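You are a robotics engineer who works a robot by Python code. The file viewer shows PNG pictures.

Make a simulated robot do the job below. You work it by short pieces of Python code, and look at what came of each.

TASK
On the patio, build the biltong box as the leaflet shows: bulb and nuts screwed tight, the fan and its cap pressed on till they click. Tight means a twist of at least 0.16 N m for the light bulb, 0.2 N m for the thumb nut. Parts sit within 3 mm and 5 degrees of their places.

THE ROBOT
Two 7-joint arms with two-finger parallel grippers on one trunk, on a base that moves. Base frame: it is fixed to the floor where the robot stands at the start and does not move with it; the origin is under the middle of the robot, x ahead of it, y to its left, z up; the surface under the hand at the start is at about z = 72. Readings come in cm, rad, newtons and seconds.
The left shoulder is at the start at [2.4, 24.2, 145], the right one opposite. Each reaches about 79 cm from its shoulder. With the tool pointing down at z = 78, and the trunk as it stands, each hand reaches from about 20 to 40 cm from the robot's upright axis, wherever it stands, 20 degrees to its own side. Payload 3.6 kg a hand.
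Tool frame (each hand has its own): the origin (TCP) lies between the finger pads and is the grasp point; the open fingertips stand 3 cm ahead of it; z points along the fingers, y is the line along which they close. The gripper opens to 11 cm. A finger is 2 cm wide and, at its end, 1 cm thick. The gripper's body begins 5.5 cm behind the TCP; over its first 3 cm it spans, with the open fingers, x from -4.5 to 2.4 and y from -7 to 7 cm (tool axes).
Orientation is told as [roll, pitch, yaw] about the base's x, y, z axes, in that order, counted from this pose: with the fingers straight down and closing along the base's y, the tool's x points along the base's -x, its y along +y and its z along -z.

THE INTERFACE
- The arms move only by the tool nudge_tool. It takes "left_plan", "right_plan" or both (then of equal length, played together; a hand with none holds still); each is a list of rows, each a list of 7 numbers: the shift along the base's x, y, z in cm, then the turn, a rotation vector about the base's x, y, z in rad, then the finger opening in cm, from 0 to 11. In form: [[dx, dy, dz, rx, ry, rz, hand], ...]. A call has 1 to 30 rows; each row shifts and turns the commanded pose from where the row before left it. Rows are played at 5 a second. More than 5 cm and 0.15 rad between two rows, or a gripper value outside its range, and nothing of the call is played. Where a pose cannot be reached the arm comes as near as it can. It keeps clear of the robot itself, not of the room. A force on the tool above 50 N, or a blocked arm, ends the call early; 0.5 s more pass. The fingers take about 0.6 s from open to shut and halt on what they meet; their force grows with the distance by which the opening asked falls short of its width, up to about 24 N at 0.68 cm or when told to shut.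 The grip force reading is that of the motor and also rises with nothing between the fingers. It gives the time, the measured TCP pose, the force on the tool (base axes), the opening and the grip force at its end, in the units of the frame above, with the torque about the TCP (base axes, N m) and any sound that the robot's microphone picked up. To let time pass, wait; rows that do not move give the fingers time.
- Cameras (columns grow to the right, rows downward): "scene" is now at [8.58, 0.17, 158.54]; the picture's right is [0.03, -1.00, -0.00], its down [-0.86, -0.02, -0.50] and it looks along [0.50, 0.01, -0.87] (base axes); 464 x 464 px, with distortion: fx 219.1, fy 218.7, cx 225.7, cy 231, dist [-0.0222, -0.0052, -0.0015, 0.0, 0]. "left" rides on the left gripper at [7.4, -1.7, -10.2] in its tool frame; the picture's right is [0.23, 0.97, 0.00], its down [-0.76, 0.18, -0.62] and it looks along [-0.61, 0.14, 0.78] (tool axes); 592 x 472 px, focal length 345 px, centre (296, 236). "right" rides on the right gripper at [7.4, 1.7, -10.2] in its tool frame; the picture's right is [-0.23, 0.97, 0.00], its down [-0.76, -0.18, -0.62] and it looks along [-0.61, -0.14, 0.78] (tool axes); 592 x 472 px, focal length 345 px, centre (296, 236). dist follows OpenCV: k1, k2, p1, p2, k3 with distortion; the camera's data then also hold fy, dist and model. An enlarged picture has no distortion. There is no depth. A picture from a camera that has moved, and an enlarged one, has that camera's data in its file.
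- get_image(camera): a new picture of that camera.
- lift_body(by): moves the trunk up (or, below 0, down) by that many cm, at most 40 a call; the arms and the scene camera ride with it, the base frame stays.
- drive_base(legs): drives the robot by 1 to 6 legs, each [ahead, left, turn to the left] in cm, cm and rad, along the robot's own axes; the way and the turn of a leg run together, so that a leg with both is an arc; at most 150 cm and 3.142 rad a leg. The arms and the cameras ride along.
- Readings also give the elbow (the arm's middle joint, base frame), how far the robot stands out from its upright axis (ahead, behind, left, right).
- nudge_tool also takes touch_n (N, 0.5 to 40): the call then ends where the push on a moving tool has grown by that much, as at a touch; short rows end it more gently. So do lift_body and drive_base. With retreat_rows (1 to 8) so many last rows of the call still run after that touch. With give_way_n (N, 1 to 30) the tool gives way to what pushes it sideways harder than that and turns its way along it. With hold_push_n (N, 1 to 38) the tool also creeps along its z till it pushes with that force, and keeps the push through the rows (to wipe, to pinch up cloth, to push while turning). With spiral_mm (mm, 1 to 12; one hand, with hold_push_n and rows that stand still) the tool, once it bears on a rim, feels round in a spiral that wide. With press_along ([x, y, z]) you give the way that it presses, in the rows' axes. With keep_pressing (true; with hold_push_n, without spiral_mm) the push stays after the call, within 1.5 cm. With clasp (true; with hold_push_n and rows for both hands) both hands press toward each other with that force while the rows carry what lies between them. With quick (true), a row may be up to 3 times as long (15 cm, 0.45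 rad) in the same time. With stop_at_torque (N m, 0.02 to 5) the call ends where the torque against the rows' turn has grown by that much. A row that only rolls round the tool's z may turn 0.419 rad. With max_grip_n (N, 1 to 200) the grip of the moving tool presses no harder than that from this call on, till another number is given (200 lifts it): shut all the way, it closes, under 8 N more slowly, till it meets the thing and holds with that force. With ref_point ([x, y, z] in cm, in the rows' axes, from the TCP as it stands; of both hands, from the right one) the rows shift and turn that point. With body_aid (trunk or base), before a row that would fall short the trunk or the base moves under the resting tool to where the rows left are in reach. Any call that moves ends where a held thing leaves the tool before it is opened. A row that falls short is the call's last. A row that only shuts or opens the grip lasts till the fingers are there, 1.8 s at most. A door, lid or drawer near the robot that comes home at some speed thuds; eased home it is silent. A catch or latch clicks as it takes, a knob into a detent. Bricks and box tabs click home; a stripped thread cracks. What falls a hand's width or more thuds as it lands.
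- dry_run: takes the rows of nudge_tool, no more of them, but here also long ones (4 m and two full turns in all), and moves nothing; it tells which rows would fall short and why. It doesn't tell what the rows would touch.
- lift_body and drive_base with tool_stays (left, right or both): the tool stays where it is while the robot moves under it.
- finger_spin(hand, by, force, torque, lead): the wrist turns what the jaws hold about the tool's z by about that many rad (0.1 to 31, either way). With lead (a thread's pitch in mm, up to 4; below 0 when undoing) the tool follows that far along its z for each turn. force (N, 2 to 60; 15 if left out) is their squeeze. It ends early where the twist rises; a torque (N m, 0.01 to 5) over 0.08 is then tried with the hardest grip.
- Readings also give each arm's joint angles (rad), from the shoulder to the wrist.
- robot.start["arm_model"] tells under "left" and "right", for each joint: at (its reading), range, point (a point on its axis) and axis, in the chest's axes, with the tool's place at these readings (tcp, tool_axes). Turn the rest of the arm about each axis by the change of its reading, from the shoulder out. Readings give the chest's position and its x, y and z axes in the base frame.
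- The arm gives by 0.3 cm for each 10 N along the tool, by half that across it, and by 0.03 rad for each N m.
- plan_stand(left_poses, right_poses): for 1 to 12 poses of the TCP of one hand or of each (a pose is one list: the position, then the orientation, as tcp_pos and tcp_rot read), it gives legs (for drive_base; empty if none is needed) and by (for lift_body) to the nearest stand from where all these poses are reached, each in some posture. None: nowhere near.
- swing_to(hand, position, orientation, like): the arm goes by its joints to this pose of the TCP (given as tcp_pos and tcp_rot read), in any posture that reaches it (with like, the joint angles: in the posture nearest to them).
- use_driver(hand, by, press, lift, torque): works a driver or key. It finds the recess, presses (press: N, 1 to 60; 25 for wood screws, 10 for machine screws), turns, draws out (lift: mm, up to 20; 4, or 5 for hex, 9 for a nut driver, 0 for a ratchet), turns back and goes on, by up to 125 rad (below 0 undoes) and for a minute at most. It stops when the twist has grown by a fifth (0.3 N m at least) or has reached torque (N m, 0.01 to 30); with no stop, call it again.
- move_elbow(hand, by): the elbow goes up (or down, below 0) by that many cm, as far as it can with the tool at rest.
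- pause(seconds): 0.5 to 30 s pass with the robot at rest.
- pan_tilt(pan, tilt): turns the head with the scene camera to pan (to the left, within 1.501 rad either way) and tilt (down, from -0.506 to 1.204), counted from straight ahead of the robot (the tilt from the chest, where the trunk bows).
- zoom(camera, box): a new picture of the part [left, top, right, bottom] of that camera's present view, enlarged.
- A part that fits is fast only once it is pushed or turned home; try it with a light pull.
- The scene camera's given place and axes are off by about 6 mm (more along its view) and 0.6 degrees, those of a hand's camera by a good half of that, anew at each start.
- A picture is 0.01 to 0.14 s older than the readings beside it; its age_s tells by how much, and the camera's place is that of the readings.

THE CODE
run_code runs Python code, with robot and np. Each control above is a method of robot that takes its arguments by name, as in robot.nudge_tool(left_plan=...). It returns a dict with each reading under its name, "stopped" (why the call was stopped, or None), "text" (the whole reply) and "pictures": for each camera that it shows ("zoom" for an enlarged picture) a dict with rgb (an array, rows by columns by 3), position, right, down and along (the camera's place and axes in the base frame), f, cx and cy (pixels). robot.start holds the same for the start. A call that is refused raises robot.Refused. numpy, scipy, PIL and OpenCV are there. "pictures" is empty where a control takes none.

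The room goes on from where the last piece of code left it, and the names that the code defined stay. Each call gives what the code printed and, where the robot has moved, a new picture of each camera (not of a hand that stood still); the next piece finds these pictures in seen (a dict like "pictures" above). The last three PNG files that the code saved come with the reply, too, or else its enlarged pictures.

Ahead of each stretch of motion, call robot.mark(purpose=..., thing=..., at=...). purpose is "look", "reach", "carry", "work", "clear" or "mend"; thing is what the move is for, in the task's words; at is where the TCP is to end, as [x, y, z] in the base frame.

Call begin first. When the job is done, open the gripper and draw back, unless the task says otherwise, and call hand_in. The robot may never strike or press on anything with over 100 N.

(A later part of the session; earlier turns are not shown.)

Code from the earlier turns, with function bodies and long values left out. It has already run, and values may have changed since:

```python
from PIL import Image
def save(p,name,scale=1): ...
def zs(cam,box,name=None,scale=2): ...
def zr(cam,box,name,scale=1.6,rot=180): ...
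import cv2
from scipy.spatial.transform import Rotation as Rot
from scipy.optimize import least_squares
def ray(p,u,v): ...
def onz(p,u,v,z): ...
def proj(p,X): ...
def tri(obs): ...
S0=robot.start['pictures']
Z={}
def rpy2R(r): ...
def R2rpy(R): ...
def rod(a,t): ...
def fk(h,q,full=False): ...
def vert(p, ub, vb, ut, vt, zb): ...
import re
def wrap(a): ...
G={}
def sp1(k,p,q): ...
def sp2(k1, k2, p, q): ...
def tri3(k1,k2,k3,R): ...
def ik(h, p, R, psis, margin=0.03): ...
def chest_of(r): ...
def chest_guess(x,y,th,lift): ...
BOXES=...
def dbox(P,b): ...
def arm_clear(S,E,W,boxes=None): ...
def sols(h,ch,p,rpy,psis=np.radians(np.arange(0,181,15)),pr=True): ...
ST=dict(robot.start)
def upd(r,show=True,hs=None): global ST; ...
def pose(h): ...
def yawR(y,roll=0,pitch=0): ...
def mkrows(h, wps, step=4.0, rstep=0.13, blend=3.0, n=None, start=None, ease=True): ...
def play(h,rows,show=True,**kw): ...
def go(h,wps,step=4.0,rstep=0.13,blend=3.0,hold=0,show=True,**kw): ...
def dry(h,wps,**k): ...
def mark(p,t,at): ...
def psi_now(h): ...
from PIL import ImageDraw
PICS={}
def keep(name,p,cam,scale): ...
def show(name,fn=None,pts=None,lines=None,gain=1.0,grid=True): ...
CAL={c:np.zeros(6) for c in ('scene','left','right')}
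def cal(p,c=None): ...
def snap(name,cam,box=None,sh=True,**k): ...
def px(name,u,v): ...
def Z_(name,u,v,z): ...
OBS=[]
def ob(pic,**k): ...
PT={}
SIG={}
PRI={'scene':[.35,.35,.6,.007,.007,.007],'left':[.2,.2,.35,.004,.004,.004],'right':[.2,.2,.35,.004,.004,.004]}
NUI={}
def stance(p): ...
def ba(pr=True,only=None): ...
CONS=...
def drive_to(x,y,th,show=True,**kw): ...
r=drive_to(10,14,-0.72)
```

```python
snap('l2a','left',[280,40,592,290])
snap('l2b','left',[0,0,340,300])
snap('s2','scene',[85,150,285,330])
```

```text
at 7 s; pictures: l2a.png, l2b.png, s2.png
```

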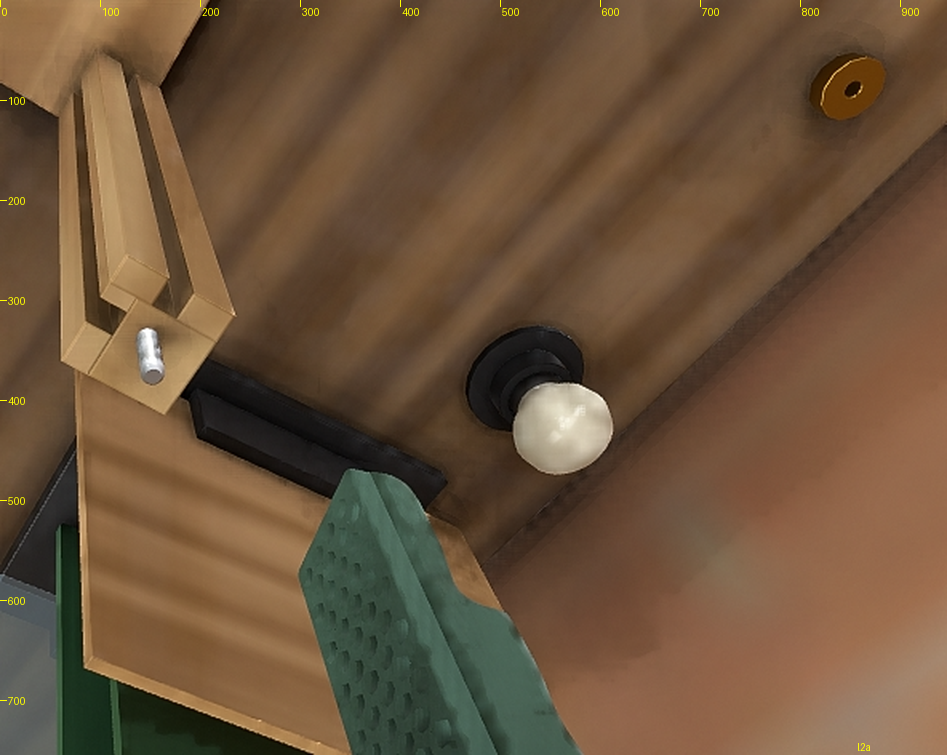

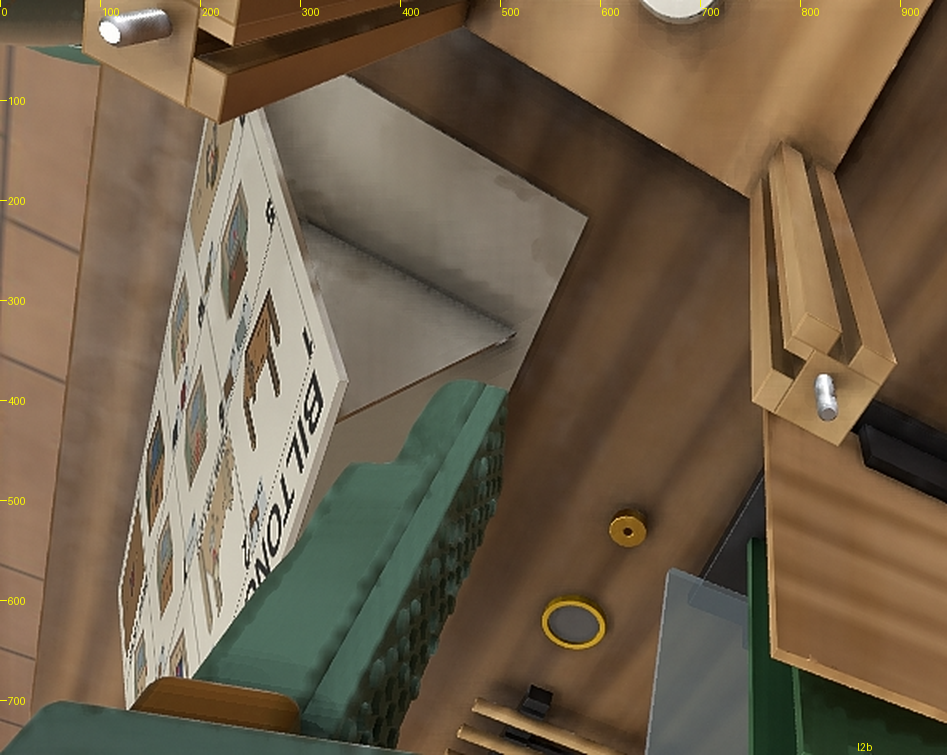

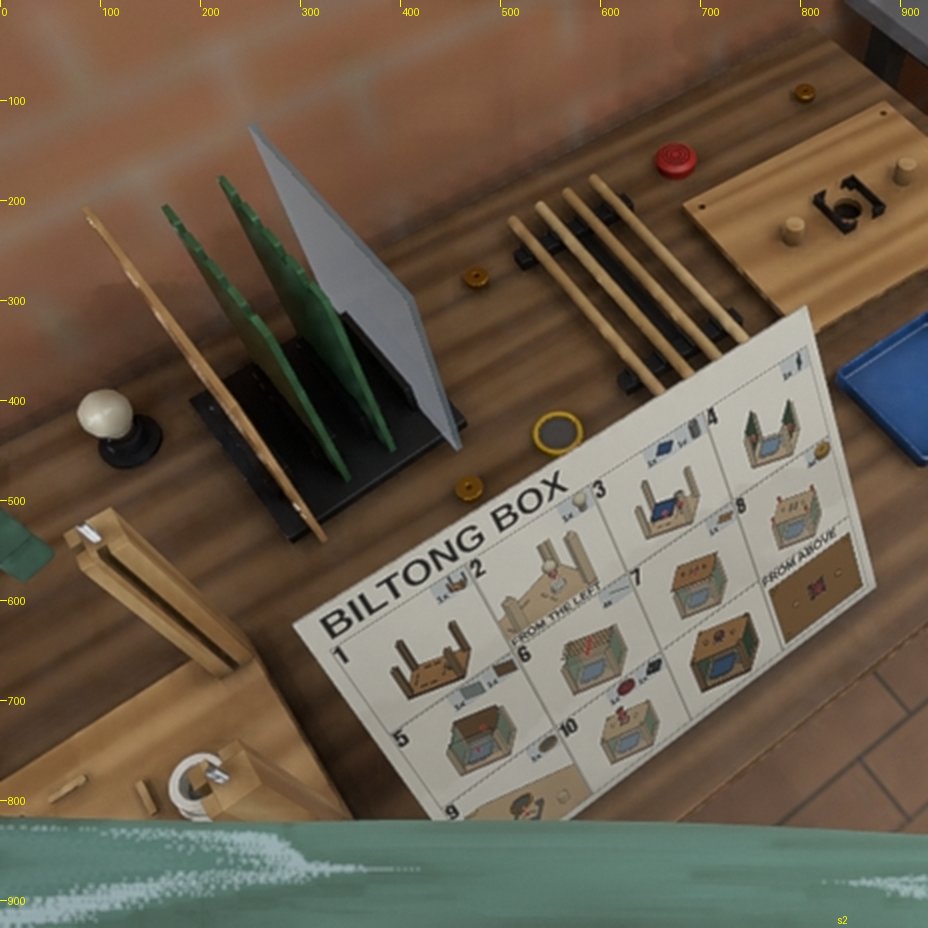

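```python
ob('l2a',tBR=(153,377),bulb=(563,428,2.5),nutA=(853,89),woodNT=(88,665,2.5),pBRo=(165,415))
ob('l2b',tFR=(110,32),tBR=(827,415),leafTL=(339,377,2.5),nutB=(628,532),mesh=(574,623),woodNT=(774,656,2))
ob('s2',bulb=(105,414),tBR=(80,527),tFR=(209,772,2.5),leafTL=(293,626),leafTR=(806,307),nutB=(470,486),mesh=(558,431),nutC=(477,275),cap=(677,155),nutD=(806,90),woodFT=(87,209),g1FT=(166,207),g2FT=(222,177),clFT=(252,124),clNT=(410,298,3),woodNB=(324,540),clNB=(458,448),g1NB=(346,479),g2NB=(392,449),hBL=(702,207),hBR=(883,113))
ob('s_rack',bulb=(70,406),woodFT=(223,70),woodNT=(197,470),woodNB=(220,795),g1FT=(329,128),g2FT=(439,130),clFT=(545,75),clNT=(566,478),clNB=(517,800),g1NB=(321,732),g2NB=(419,733),nutC=(760,551))
ob('s_leaf',leafTL=(168,266,3),leafTR=(830,319),cap=(857,115),hBL=(844,182),nutC=(554,105))
ob('s1',pBRo=(800,103))
ob('l_far',leafTL=(287,543,2.5))
ba()
```

```text
outlier l0 bFR [-2.5 -0.3]
  outlier s_leaf leafTL [-44.   -0.3]
rms 1.18 n 93
scene [-0.02 -0.26 -0.25 11.38  7.7  -0.29] +- [0.14 0.17 0.26 2.08 1.97 2.36]
left [-0.08 -0.13 -0.06  7.39 -1.19  0.38] +- [0.07 0.16 0.21 2.09 1.68 1.97]
right [-0.  0.  0. -0.  0.  0.] +- [0.2  0.2  0.35 4.   4.   4.  ]
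tFL [ 42.22  45.78 101.32] [0.11 0.11 0.25]
tBR [ 59.81  18.29 101.39] [0.07 0.09 0.28]
tFR [ 41.16  19.06 101.32] [0.06 0.07 0.25]
bFR [39.59 17.62 72.95] [0.09 0.07 0.31]
bFL [40.78 47.39 72.95] [0.13 0.12 0.31]
pFLo [40.77 47.41 99.11] [0.13 0.12 0.26]
pFLi [40.11 44.15 99.86] [0.14 0.11 0.28]
pFRo [39.6  17.62 99.11] [0.09 0.07 0.26]
pFRi [40.09 20.25 98.56] [0.08 0.08 0.27]
gFL [44.5  38.75 75.73] [0.12 0.11 0.3 ]
gFR [44.26 33.79 75.73] [0.11 0.1  0.3 ]
gBL [58.31 38.18 75.73] [0.14 0.12 0.3 ]
gBR [58.13 33.23 75.74] [0.13 0.11 0.3 ]
gLB [54.11 43.04 75.74] [0.13 0.13 0.3 ]
gLF [49.12 43.25 75.73] [0.13 0.13 0.3 ]
gRF [48.51 28.92 75.73] [0.11 0.1  0.3 ]
fan [34.04 37.6  74.32] [0.12 0.11 0.31]
nutA [89.22 33.42 73.89] [0.5  0.23 0.74]
bulb [86.86 15.85 78.14] [0.39 0.15 0.56]
woodNT [64.45  6.63 97.86] [0.11 0.12 0.3 ]
pBRo [61.36 16.64 99.34] [0.09 0.09 0.3 ]
leafTL [46.69 11.54 98.98] [0.07 0.05 0.26]
nutB [60.83 -6.84 73.81] [0.15 0.2  0.46]
mesh [ 60.51 -17.04  73.15] [0.16 0.24 0.47]
leafTR [ 43.65 -29.71  99.88] [0.44 0.49 0.88]
nutC [ 80.31 -21.49  75.24] [1.28 0.48 1.59]
cap [ 79.07 -48.42  76.4 ] [1.45 1.16 1.84]
woodFT [87.28  6.75 99.21] [1.26 0.16 1.05]
g1FT [83.68  1.85 99.07] [1.17 0.15 1.02]
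g2FT [83.65 -3.04 99.12] [1.16 0.19 1.01]
clFT [87.53 -7.85 99.14] [1.26 0.25 1.03]
clNT [64.04 -8.1  98.36] [1.23 0.25 1.41]
woodNB [64.81  6.71 73.73] [0.92 0.14 1.53]
clNB [65.01 -8.29 73.63] [0.94 0.24 1.53]
g1NB [69.87  1.75 72.27] [1.05 0.14 1.61]
g2NB [69.19 -3.34 73.36] [1.03 0.18 1.57]
hBL [ 72.05 -46.08  75.57] [1.26 1.07 1.79]
at 7 s; pictures: none, as the robot has not moved
```

```python
OBS[:]=[o for o in OBS if not(o[0]=='s_leaf' and o[1]=='leafTL')]
del BOXES['leaf']
BOXES['leaf1']=([38,-31,72],[48,13,100]); BOXES['leaf2']=([29,-30,72],[39,14,88]); BOXES['table']=([24,-77,66],[95,51,73]); BOXES['rack']=([64,-9,72],[90,7.5,99])
mark('reach','light bulb',[86.5,16,79])
r=upd(robot.lift_body(by=-27,tool_stays='both'))
print(r['chest axes'],r['trunk travel left (down, up)'],r['stands out'])
print(psi_now('left'))
r=upd(robot.pan_tilt(pan=0.8,tilt=0.75),False)
print(r['head pan, tilt'])
```

```text
left hand out of reach, approached as far as the arm can: row 1
left [ 56.33  20.62 113.65] rot [ 0.001 -0.005 -1.326] F [-0.2, -0.4, 0.3] T [-0.02, 0.02, 0.02] gap 8.0 gf 0.0 
   q [0.791, 1.456, -0.33, 2.367, 2.691, -2.414, 1.201] elbow [54.41, 47.72, 122.94]
right [ -0.24 -41.42 110.74] rot [ 0.     0.    -0.724] F [0.9, 0.4, 1.3] T [0.0, 0.02, 0.01] gap 11.02 gf 0.0 
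   q [-0.794, 1.316, 1.183, 2.149, 2.51, -2.419, 1.283] elbow [-24.94, -28.92, 120.61]
   t 10.3 base [10.0, 13.65, -0.726] chest [12.67, 11.12, 125.02]
[[0.7458, -0.6591, -0.0974], [0.6622, 0.7493, 0.0], [0.073, -0.0645, 0.9952]] [-36.1, 40.2] [35.4, 30.4, 62.1, 61.4]
(np.float64(72.9744588239838), (16.3, 'BL'))
[0.801, 0.75]
at 12 s; pictures: scene
```

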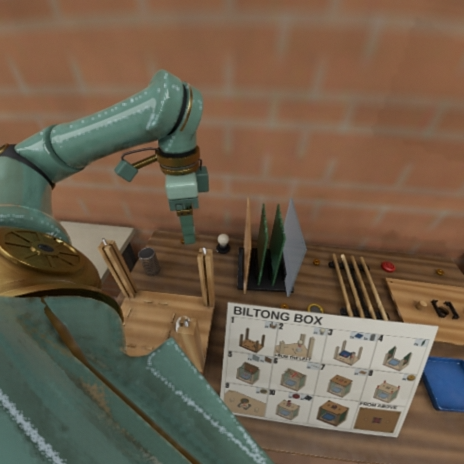

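```python
print('wall',Z_('l2a',520,545,73),Z_('l2a',940,135,73),Z_('l2a',900,160,73))
snap('s3a','scene',[185,215,265,295])
snap('s3b','scene',[110,130,240,260])
snap('l3a','left',[420,130,510,210])
```

```text
wall [94.282  7.346 73.   ] [95.173 34.026 73.   ] [94.53  32.451 73.   ]
at 12 s; pictures: s3a.png, s3b.png, l3a.png
```

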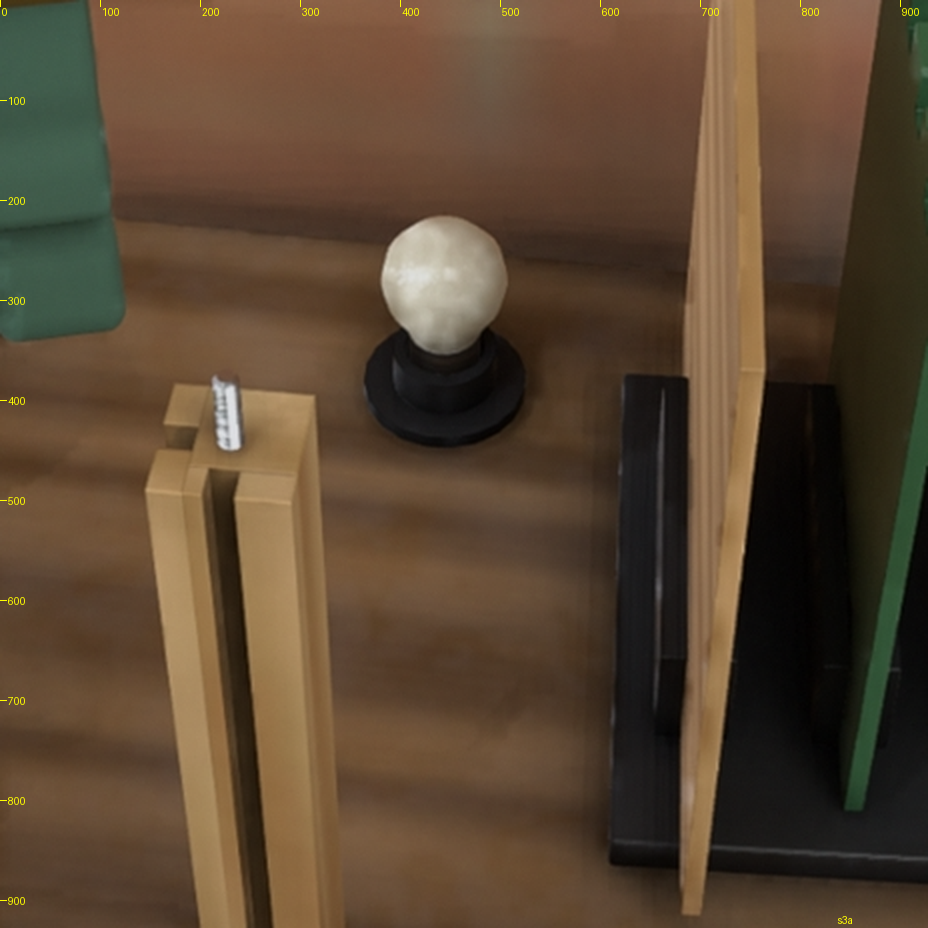

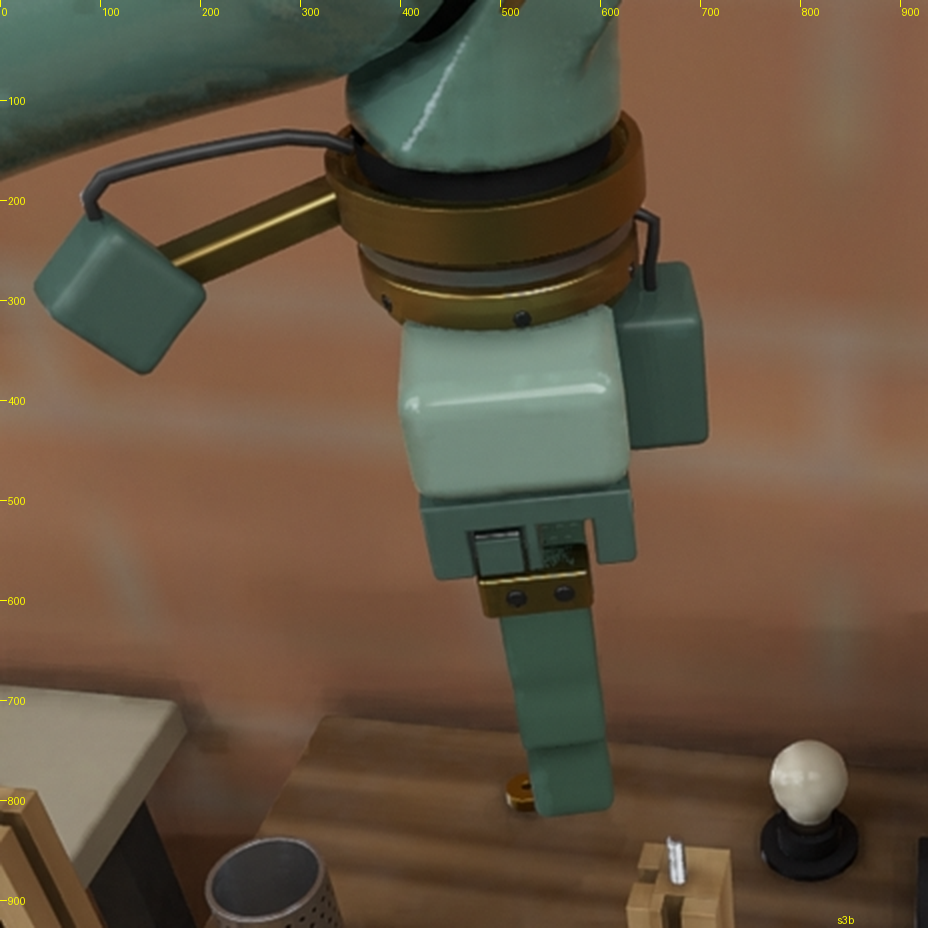

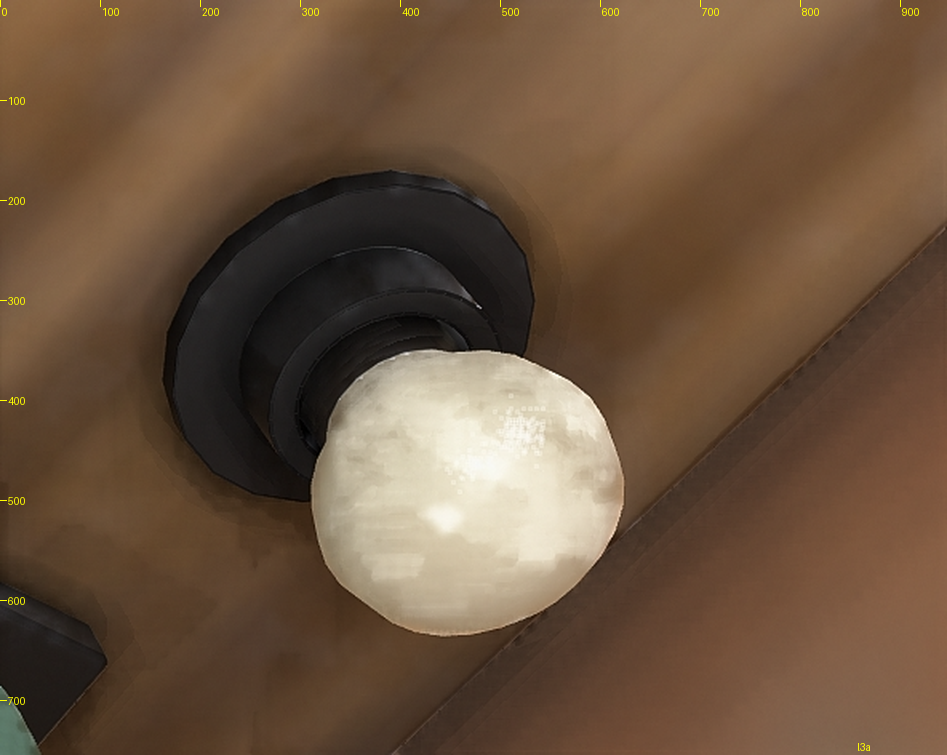

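```python
ob('s3a',bulb=(444,279,3),tBR=(225,380,2),pBRo=(315,396,2),woodNT=(753,371,2),woodNB=(692,913,2),g1NB=(854,809,2))
ob('l3a',bulb=(467,492,5))
ba(only='bulb|tBR|wood|bF')
def chest_guess(x,y,th,lift):
    b=np.interp(-lift,[0,20.2,30,40,50,56],[0.0125,0.0976,0.16,0.24,0.34,0.41]); xs=38*np.sin(b)
    Rz=rod(np.array([0,0,1.]),th)
    return np.array([x,y,145.26+lift])+Rz@np.array([xs,0,0]),Rz@rod(np.array([0,1.,0]),b)
_=sols('left',chest_guess(10,13.65,-0.726,-30),[86.8,15.9,78.3],[0,0,-1.5],psis=np.radians([60,75,90,105,120,135]))
mark('reach','light bulb',[86.8,15.9,78.3])
dry('left',[([72,19,111],-1.45,7),([84.5,17,106],-1.5,7)])
```

```text
outlier l0 bFR [-2.5 -0.3]
rms 0.5 n 99
scene [ 0.06 -0.24 -0.22 11.36  7.29 -1.2 ] +- [0.12 0.17 0.2  1.78 1.78 1.85]
left [-0.08 -0.18 -0.01  7.76 -0.97 -0.2 ] +- [0.07 0.14 0.17 1.85 1.6  1.65]
right [-0.  0.  0. -0.  0.  0.] +- [0.2  0.2  0.35 4.   4.   4.  ]
tBR [ 59.8   18.3  101.33] [0.07 0.07 0.23]
bFR [39.58 17.62 72.86] [0.08 0.07 0.26]
bFL [40.74 47.39 72.86] [0.11 0.11 0.26]
bulb [86.96 15.86 77.95] [0.31 0.11 0.45]
woodNT [64.45  6.64 97.73] [0.1  0.09 0.25]
woodFT [87.24  6.74 99.18] [1.19 0.14 0.97]
woodNB [64.43  6.63 74.25] [0.51 0.09 0.87]
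60 [ 1.12  0.76 -0.8   0.69  1.58 -1.72 -0.46] [ 61.  28. 103.] (-0.7, 'BR')
60 [ 1.12  0.76 -0.8   0.69 -2.61  1.72  1.63] [ 61.  28. 103.] (-0.7, 'BR')
75 [ 1.21  0.81 -1.11  0.69  1.77 -1.61 -0.47] [ 62.  28. 104.] (0.1, 'BR')
75 [ 1.21  0.81 -1.11  0.69 -2.33  1.61  1.71] [ 62.  28. 104.] (0.1, 'BR')
90 [ 1.33  0.84 -1.45  0.69  1.97 -1.49 -0.5 ] [ 62.  28. 106.] (0.9, 'BR')
90 [ 1.33  0.84 -1.45  0.69 -2.04  1.49  1.77] [ 62.  28. 106.] (0.9, 'BR')
105 [ 1.46  0.83 -1.79  0.69  2.18 -1.38 -0.55] [ 63.  28. 108.] (1.7, 'BR')
105 [ 1.46  0.83 -1.79  0.69 -1.75  1.38  1.81] [ 63.  28. 108.] (1.7, 'BR')
120 [ 1.57  0.8  -2.12  0.69  2.4  -1.27 -0.62] [ 63.  27. 110.] (1.7, 'wall')
120 [ 1.57  0.8  -2.12  0.69 -1.45  1.27  1.81] [ 63.  27. 110.] (1.7, 'wall')
135 [ 1.66  0.75 -2.43  0.69  2.65 -1.18 -0.72] [ 63.  25. 111.] (1.7, 'wall')
135 [ 1.66  0.75 -2.43  0.69 -1.14  1.18  1.78] [ 63.  25. 111.] (1.7, 'wall')
9 rows: every row is in reach
at 12 s; pictures: scene
```

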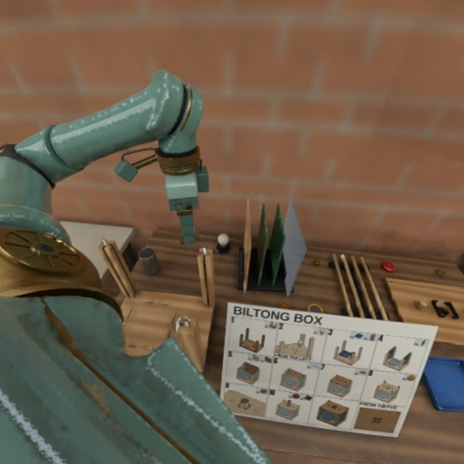

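```python
BOXES['FR']=([39.5,17.4,72],[43.2,21.1,101.5]);BOXES['FL']=([40.5,43.9,72],[44.3,47.5,101.5]);BOXES['BR']=([57.8,16.6,72],[61.6,20.2,101.5]);BOXES['BL']=([58.9,43,72],[62.6,46.7,101.5])
BOXES['wall']=([95,-150,0],[120,150,200])
B2={k:v for k,v in BOXES.items() if k not in('wall','rack')}
for (x,y,th) in [(10,13.65,-0.726),(12,13.65,-0.9),(12,18,-0.8),(12,20,-0.95),(12,24,-1.0),(13,22,-1.1)]:
  for lift in (-24,-27,-30):
    c,Rc=chest_guess(x,y,th,lift); S=c+Rc@G['left']['S']; o=[]
    for ps in (75,90,105,120):
        s=sols('left',(c,Rc),[86.9,15.9,78.3],[0,0,-1.5],psis=np.radians([ps]),pr=False)
        o.append(arm_clear(S,s[0][2],np.array([86.9,15.9,97.3]),B2) if s else None)
    print((x,y,th,lift),np.round(S),round(np.linalg.norm(S-[86.9,15.9,97.3]),1),o)
```

```text
(10, 13.65, -0.726, -24) [ 31.  27. 121.] 61.8 [None, None, None, None]
(10, 13.65, -0.726, -27) [ 31.  27. 118.] 60.1 [(-0.1, 'BR'), (0.4, 'BR'), (0.8, 'BR'), (1.1, 'BR')]
(10, 13.65, -0.726, -30) [ 32.  26. 115.] 58.6 [(2.0, 'BR'), (2.8, 'BR'), (3.5, 'BR'), (4.0, 'BR')]
(12, 13.65, -0.9, -24) [ 35.  24. 121.] 57.5 [(3.8, 'BR'), (5.1, 'BR'), (6.3, 'BR'), (7.3, 'BR')]
(12, 13.65, -0.9, -27) [ 35.  23. 118.] 55.9 [(4.7, 'BR'), (6.0, 'BR'), (7.2, 'BR'), (8.1, 'BR')]
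(12, 13.65, -0.9, -30) [ 36.  22. 115.] 54.3 [(4.7, 'BR'), (5.9, 'FR'), (6.7, 'FR'), (7.3, 'FR')]
(12, 18, -0.8, -24) [ 34.  30. 121.] 59.7 [(2.9, 'BR'), (3.6, 'BR'), (4.1, 'BR'), (4.5, 'BR')]
(12, 18, -0.8, -27) [ 34.  30. 118.] 58.0 [(4.8, 'BR'), (5.7, 'BR'), (6.4, 'BR'), (6.9, 'BR')]
(12, 18, -0.8, -30) [ 35.  29. 115.] 56.4 [(4.9, 'BL'), (6.0, 'BL'), (7.6, 'BR'), (8.1, 'BR')]
(12, 20, -0.95, -24) [ 35.  29. 121.] 58.0 [(5.2, 'BR'), (6.2, 'BR'), (7.1, 'BR'), (7.8, 'BR')]
(12, 20, -0.95, -27) [ 36.  28. 118.] 56.3 [(5.7, 'BL'), (7.1, 'BL'), (8.3, 'BR'), (9.0, 'BR')]
(12, 20, -0.95, -30) [ 36.  28. 115.] 54.8 [(3.9, 'BL'), (5.5, 'BL'), (8.1, 'BL'), (8.8, 'FR')]
(12, 24, -1.0, -24) [ 36.  32. 121.] 58.4 [(5.8, 'BR'), (6.7, 'BR'), (7.5, 'BR'), (8.0, 'BR')]
(12, 24, -1.0, -27) [ 36.  31. 118.] 56.7 [(5.1, 'BL'), (6.6, 'BL'), (8.8, 'BL'), (9.4, 'BR')]
(12, 24, -1.0, -30) [ 37.  30. 115.] 55.1 [(3.3, 'BL'), (5.0, 'BL'), (7.4, 'BL'), (10.0, 'BR')]
(13, 22, -1.1, -24) [ 38.  27. 121.] 55.9 [(6.2, 'BL'), (8.1, 'BL'), (9.5, 'BR'), (10.3, 'BR')]
(13, 22, -1.1, -27) [ 38.  27. 118.] 54.2 [(4.4, 'BL'), (6.5, 'BL'), (9.5, 'BL'), (10.7, 'BR')]
(13, 22, -1.1, -30) [ 38.  26. 115.] 52.7 [(3.1, 'BL'), (5.2, 'BL'), (8.1, 'FR'), (8.3, 'FR')]
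at 12 s; pictures: none, as the robot has not moved
```

```python
mark('reach','light bulb',[86.9,15.9,78.3])
r=drive_to(11,19,-0.97)
go('left',[([72,17,111],-1.57,7),([85.5,17,104],-1.57,7)])
print(psi_now('left'))
```

```text
left [ 57.52  14.57 113.66] rot [ 0.002 -0.004 -1.57 ] F [0.5, 0.7, 0.2] T [0.0, 0.01, 0.0] gap 8.0 gf 0.1 
   q [0.791, 1.454, -0.332, 2.365, 2.691, -2.414, 1.201] elbow [62.4, 41.47, 122.71]
right [-12.28 -31.99 110.66] rot [ 0.     0.    -0.968] F [0.2, -0.9, 0.0] T [0.0, -0.01, -0.01] gap 11.02 gf 0.1 
   q [-0.792, 1.316, 1.182, 2.149, 2.508, -2.417, 1.281] elbow [-33.09, -13.76, 120.52]
   t 13.4 base [10.94, 18.99, -0.966] chest [13.16, 16.2, 125.07]
left joints allow a turn about the tool's z of: [3.316, -2.967]
left [ 85.59  16.99 103.94] rot [-0.002  0.004 -1.572] F [-1.0, 0.8, 0.5] T [0.01, -0.01, -0.01] gap 7.03 gf 0.1 
   q [0.864, 1.162, -0.403, 1.201, 1.988, -2.307, 0.047] elbow [63.44, 35.19, 116.82]
   t 15.9 base [10.94, 18.97, -0.966] chest [13.11, 16.12, 125.07]
(np.float64(57.86903812733418), (3.7, 'wall'))
at 16 s; pictures: scene, right, left
```

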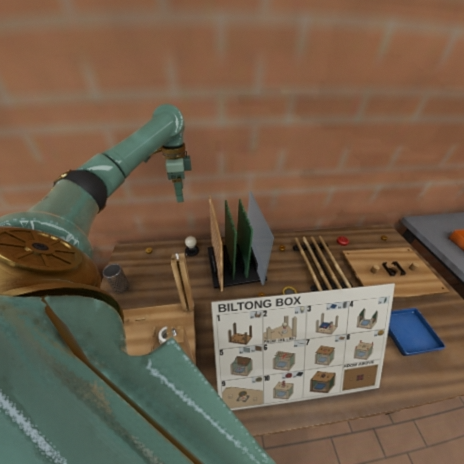

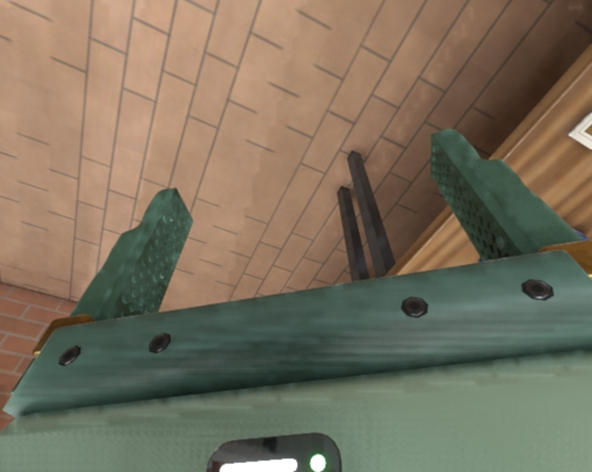

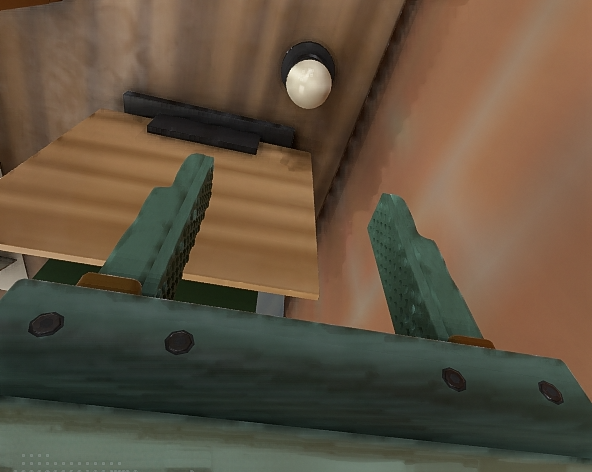

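```python
snap('l4a','left',[260,25,360,125])
snap('l4b','left',[0,60,360,330])
for ps in (45,60,75,90,105):
    c,Rc=chest_guess(10.94,18.97,-0.966,-27); S=c+Rc@G['left']['S']
    s=sols('left',(c,Rc),[86.9,15.9,78.3],[0,0,-1.57],psis=np.radians([ps]),pr=False)
    print(ps,s[0][1],s[0][2],arm_clear(S,s[0][2],np.array([86.9,15.9,97.3]),B2))
```

```text
45 [ 0.672  0.849 -0.166  0.868  1.378 -1.816 -0.448] [ 61.436  29.098 101.277] (2.6, 'BR')
60 [ 0.723  0.95  -0.446  0.868  1.551 -1.693 -0.434] [ 62.499  30.272 103.336] (4.0, 'BR')
75 [ 0.834  1.036 -0.779  0.868  1.721 -1.557 -0.443] [ 63.534  30.82  105.656] (5.2, 'BR')
90 [ 1.016  1.095 -1.177  0.868  1.895 -1.415 -0.474] [ 64.47   30.705 108.076] (6.2, 'BR')
105 [ 1.248  1.113 -1.624  0.868  2.083 -1.274 -0.529] [ 65.245  29.935 110.434] (7.1, 'BR')
at 16 s; pictures: l4a.png, l4b.png
```

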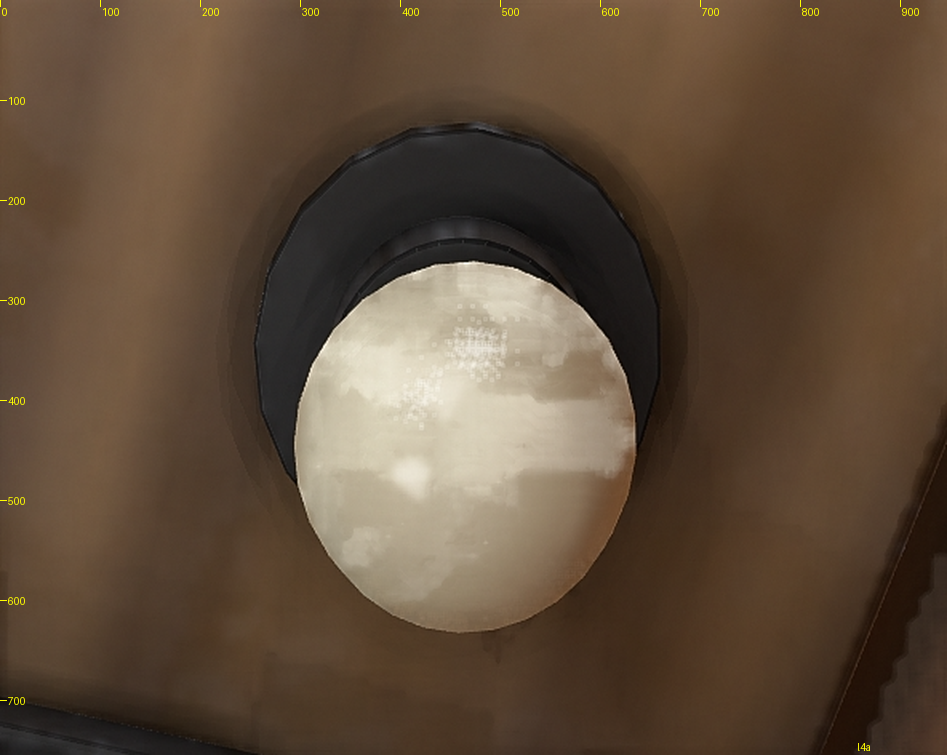

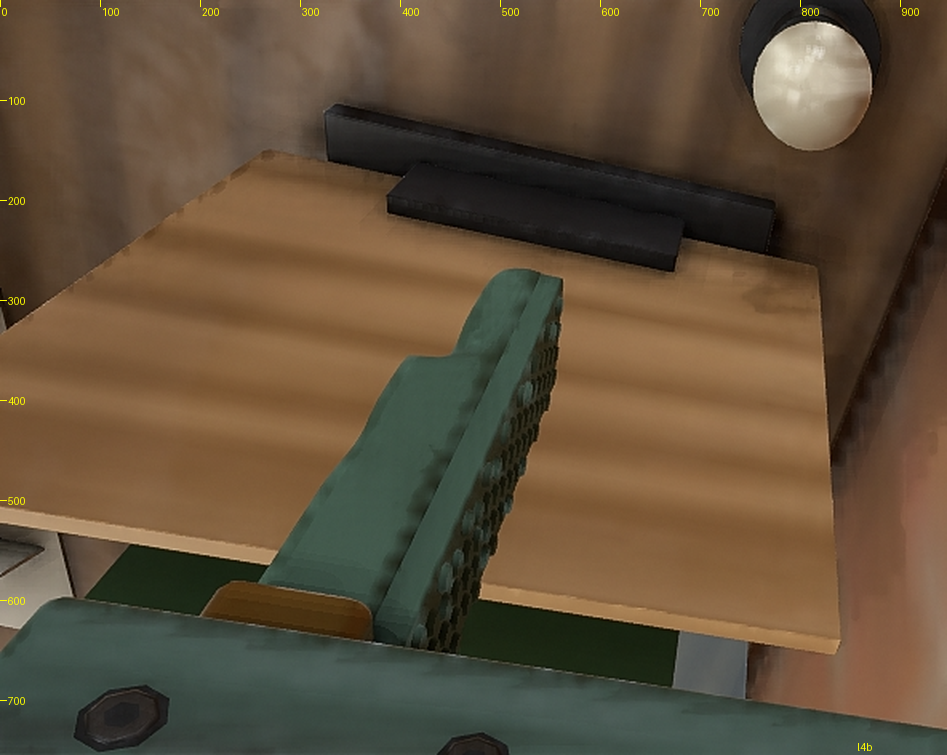

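```python
ob('l4a',bulb=(465,446,4)); ob('l4b',woodFT=(838,646,2.5),woodNB=(263,150,5))
ba(only='bulb|wood')
mark('reach','light bulb',PT['bulb']+[0,0,1])
r=upd(robot.lift_body(by=-7)); print(r['chest axes'],psi_now('left'))
b=PT['bulb']
go('left',[([b[0],b[1]+0.3,88],-1.57,7)])
print(psi_now('left'))
```

```text
outlier l0 bFR [-2.5 -0.3]
rms 0.52 n 102
scene [ 0.1  -0.23 -0.21 11.41  6.83 -0.91] +- [0.12 0.16 0.2  1.61 1.57 1.68]
left [-0.09 -0.18 -0.01  7.57 -0.71 -0.3 ] +- [0.07 0.14 0.16 1.71 1.48 1.55]
right [-0. -0. -0.  0.  0. -0.] +- [0.2  0.2  0.35 4.   4.   4.  ]
bulb [86.97 15.86 77.94] [0.09 0.09 0.26]
woodNT [64.46  6.63 97.71] [0.09 0.08 0.23]
woodFT [89.47  6.86 97.43] [0.1  0.11 0.23]
woodNB [64.61  6.64 73.95] [0.14 0.08 0.3 ]
left [85.61 17.07 97.13] rot [ 0.     0.001 -1.573] F [0.8, -0.6, -0.8] T [-0.06, -0.02, -0.04] gap 7.03 gf 0.2 
   q [0.937, 1.316, -0.616, 1.299, 2.065, -2.103, -0.009] elbow [64.24, 36.55, 113.03]
right [-12.38 -32.05 103.67] rot [ 0.001  0.001 -0.967] F [0.2, -0.4, 0.5] T [-0.01, 0.01, -0.01] gap 11.02 gf 0.0 
   q [-0.935, 1.267, 1.361, 2.199, 2.494, -2.365, 1.232] elbow [-33.15, -13.76, 114.18]
   t 17.3 base [10.94, 18.97, -0.966] chest [14.15, 14.57, 118.41]
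[[0.561, -0.814, -0.1505], [0.8234, 0.5675, 0.0001], [0.0853, -0.124, 0.9886]] (np.float64(69.3007422802576), (3.9, 'wall'))
left joints allow a turn about the tool's z of: [2.793, -3.142]
left [86.93 16.02 87.99] rot [-0.003  0.003 -1.571] F [0.0, 0.3, -0.7] T [0.02, -0.06, -0.01] gap 7.03 gf 0.1 
   q [0.836, 1.173, -0.613, 1.119, 1.841, -1.864, -0.216] elbow [64.16, 33.88, 108.62]
   t 18.6 base [10.94, 18.97, -0.966] chest [14.16, 14.4, 118.4]
(np.float64(69.49007845157522), (2.6, 'wall'))
at 19 s; pictures: scene, right, left
```

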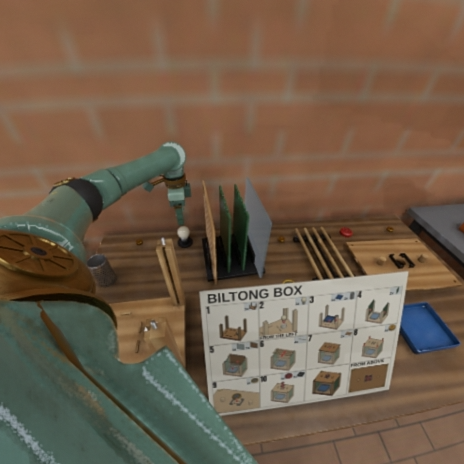

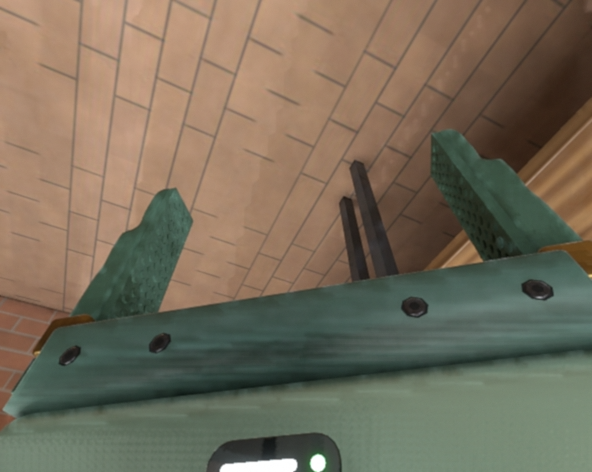

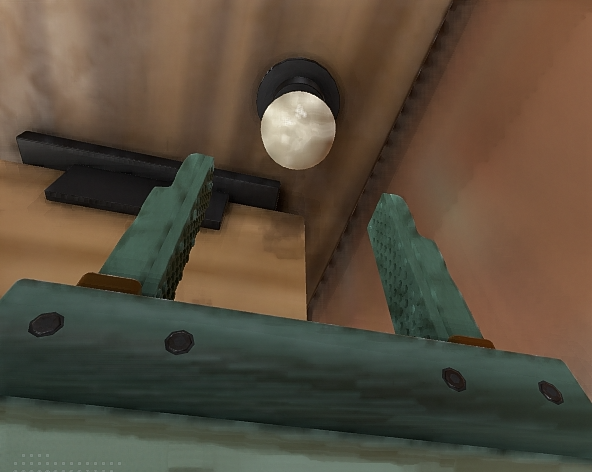

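```python
def T2W(h,pts):
    p,R=pose(h); return np.atleast_2d(pts)@R.T+p
def fing(h):
    g=ST[h+'_finger_gap']/2; return [T2W(h,[[1,s*g,-3],[1,s*g,3],[-1,s*g,3],[-1,s*g,-3]]) for s in (1,-1)]+[T2W(h,[[1,s*g,3],[1,s*(g+1),3]]) for s in (1,-1)]
snap('l5a','left',[240,50,360,180])
snap('l5b','left',[130,140,260,300],lines=fing('left'),gain=1.4)
snap('l5c','left',[340,180,470,340],lines=fing('left'),gain=1.4)
```

```text
at 19 s; pictures: l5a.png, l5b.png, l5c.png
```

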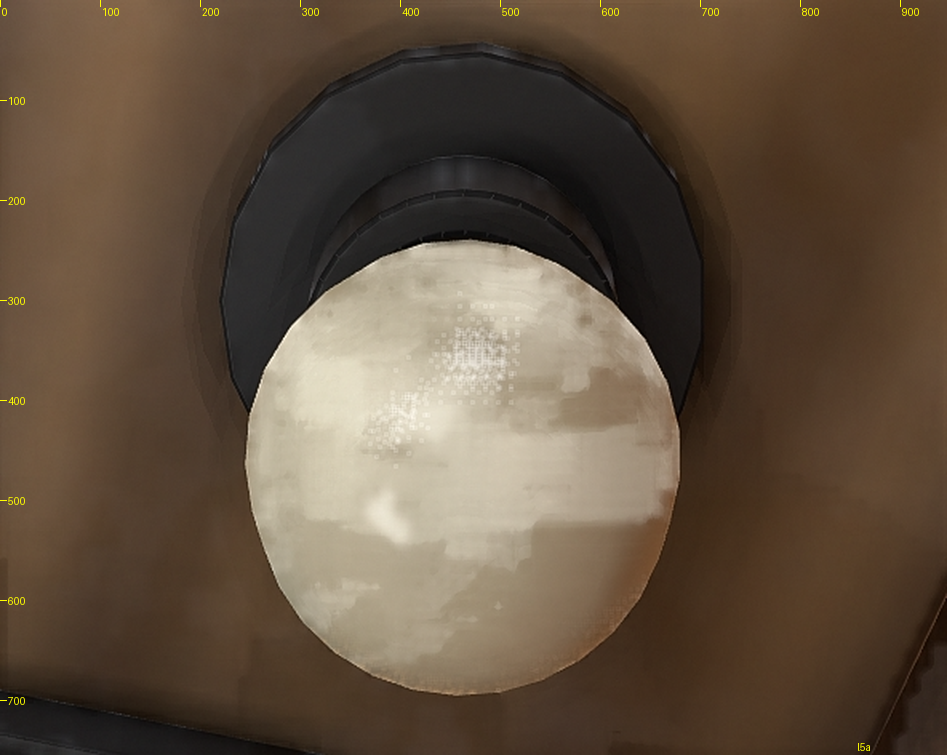

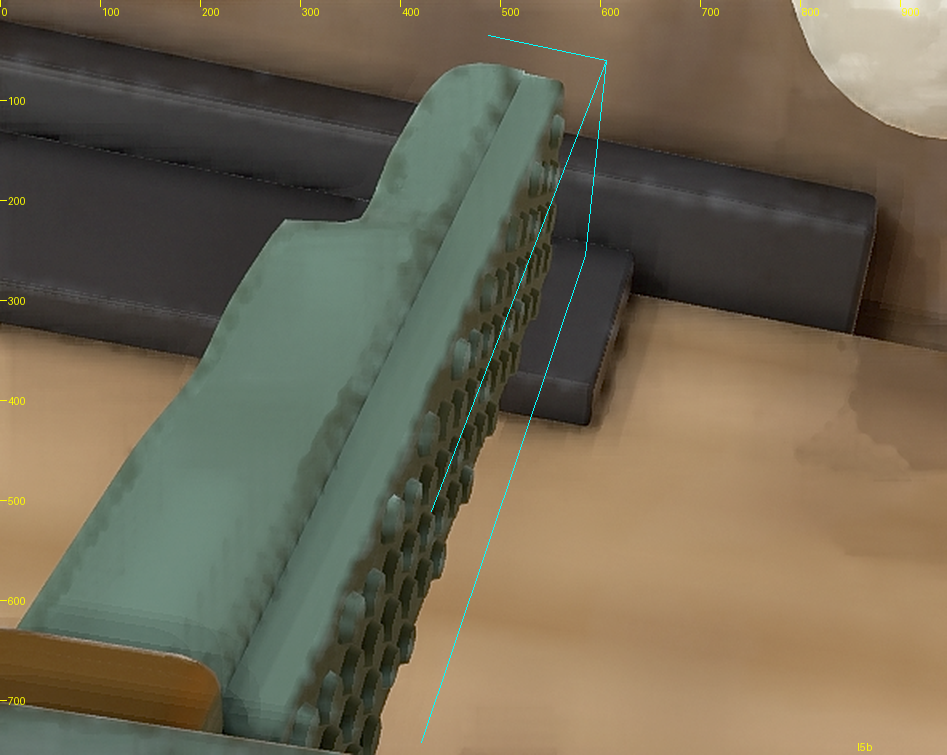

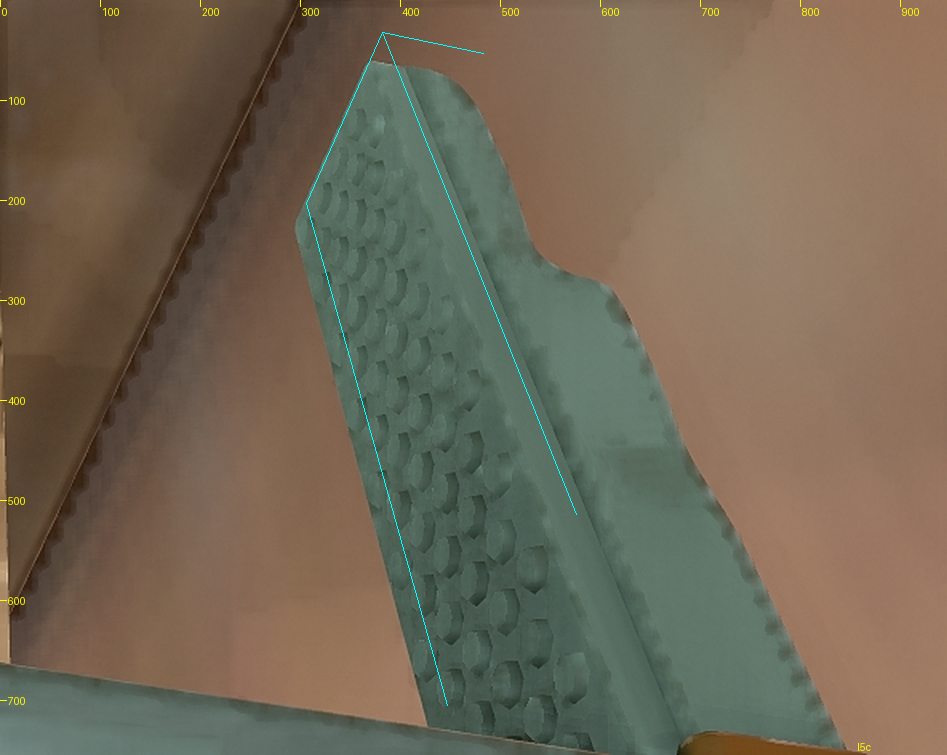

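```python
def blob_center(cam,u,v,r=22,thr=None):
    p=robot.zoom(camera=cam,box=[u-50,v-40,u+50,v+40])['pictures']['zoom']
    a=p['rgb'].astype(float); return p
ims=[]
for i,(u,v) in enumerate([(50,324),(179,342),(454,379),(542,392)]):
    snap('scrL%d'%i,'left',[u-50,v-40,u+50,v+40],sh=False)
    a=PICS['scrL%d'%i]['rgb'].astype(float)
    m=((a[...,1]-a[...,0])<8)&(a.sum(2)<330)
    m=cv2.morphologyEx(m.astype(np.uint8),cv2.MORPH_CLOSE,np.ones((9,9),np.uint8)); m=cv2.morphologyEx(m,cv2.MORPH_OPEN,np.ones((7,7),np.uint8))
    n,lab,st,cen=cv2.connectedComponentsWithStats(m)
    k=min(range(1,n),key=lambda k:np.hypot(*(cen[k]-[296,236]))+(1e4 if st[k,4]<3000 else 0)); print(i,cen[k],st[k])
    im=a.astype(np.uint8).copy(); cs,_=cv2.findContours((lab==k).astype(np.uint8),cv2.RETR_EXTERNAL,cv2.CHAIN_APPROX_NONE); cv2.drawContours(im,cs,-1,(255,255,0),1); ims.append(im)
    PICS['scrL%d'%i]['cen']=cen[k]
save(np.vstack([np.hstack(ims[:2]),np.hstack(ims[2:])]),'a.png')
```

```text
0 [273.195 239.598] [  165   165   215   150 23417]
1 [297.941 249.328] [    0   165   592   162 26024]
2 [272.765 341.602] [    0   167   592   305 69049]
3 [348.665 239.632] [  274   169   151   143 12442]
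at 19 s; pictures: a.png
```

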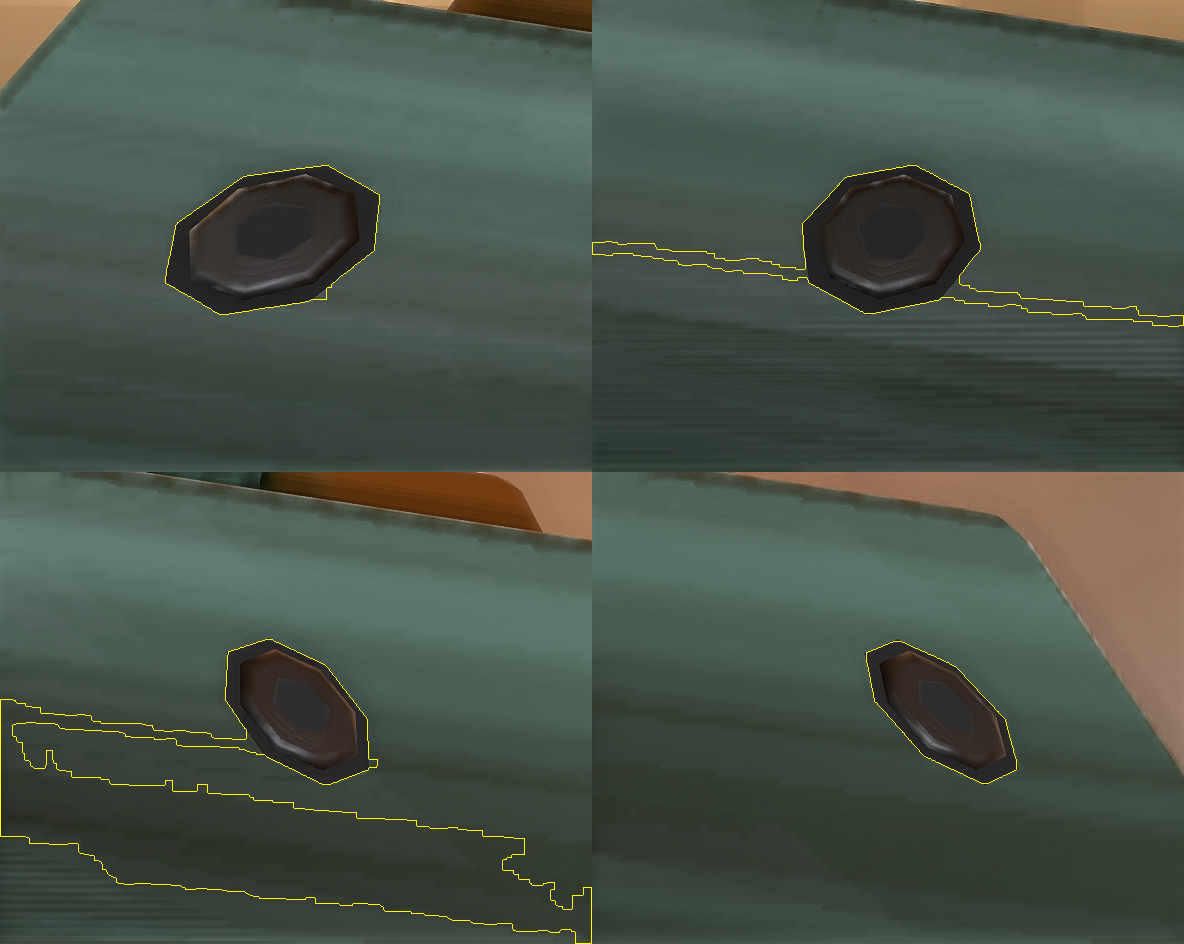

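```python
MOUNT={}
def mount_from(h,p,st):
    R=rpy2R(st[h+'_tcp_rot']); t=np.array(st[h+'_tcp_pos'])
    return R.T@(p['position']-t), R.T@np.stack([p['right'],p['down'],p['along']],1)
print(mount_from('left',S0['left'],robot.start)); print(mount_from('left',PICS['l5a'],ST)); 
snap('r5','right',None,sh=False)
print(mount_from('right',S0['right'],robot.start)); print(mount_from('right',PICS['r5'],ST))
ims=[]
for i,(u,v) in enumerate([(69,355),(159,342),(414,307),(537,289)]):
    snap('scrR%d'%i,'right',[u-50,v-40,u+50,v+40],sh=False); ims.append((255*(PICS['scrR%d'%i]['rgb']/255.)**0.7))
save(np.vstack([np.hstack(ims[:2]),np.hstack(ims[2:])]),'a.png')
snap('r5b','right',[110,175,240,305],lines=fing('right'),gain=1.4)
snap('r5c','right',[400,115,530,245],lines=fing('right'),gain=1.4)
```

```text
(array([  7.532,  -1.983, -10.178]), array([[ 0.225, -0.762, -0.608],
       [ 0.974,  0.175,  0.141],
       [-0.001, -0.624,  0.782]]))
(array([  7.4  ,  -1.852, -10.202]), array([[ 0.225, -0.761, -0.609],
       [ 0.974,  0.176,  0.14 ],
       [ 0.   , -0.625,  0.781]]))
(array([  7.557,   1.715, -10.131]), array([[-0.229, -0.761, -0.608],
       [ 0.973, -0.179, -0.143],
       [ 0.   , -0.624,  0.781]]))
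(array([  7.199,   1.735, -10.237]), array([[-0.228, -0.762, -0.607],
       [ 0.974, -0.177, -0.144],
       [ 0.002, -0.623,  0.782]]))
at 19 s; pictures: a.png, r5b.png, r5c.png
```

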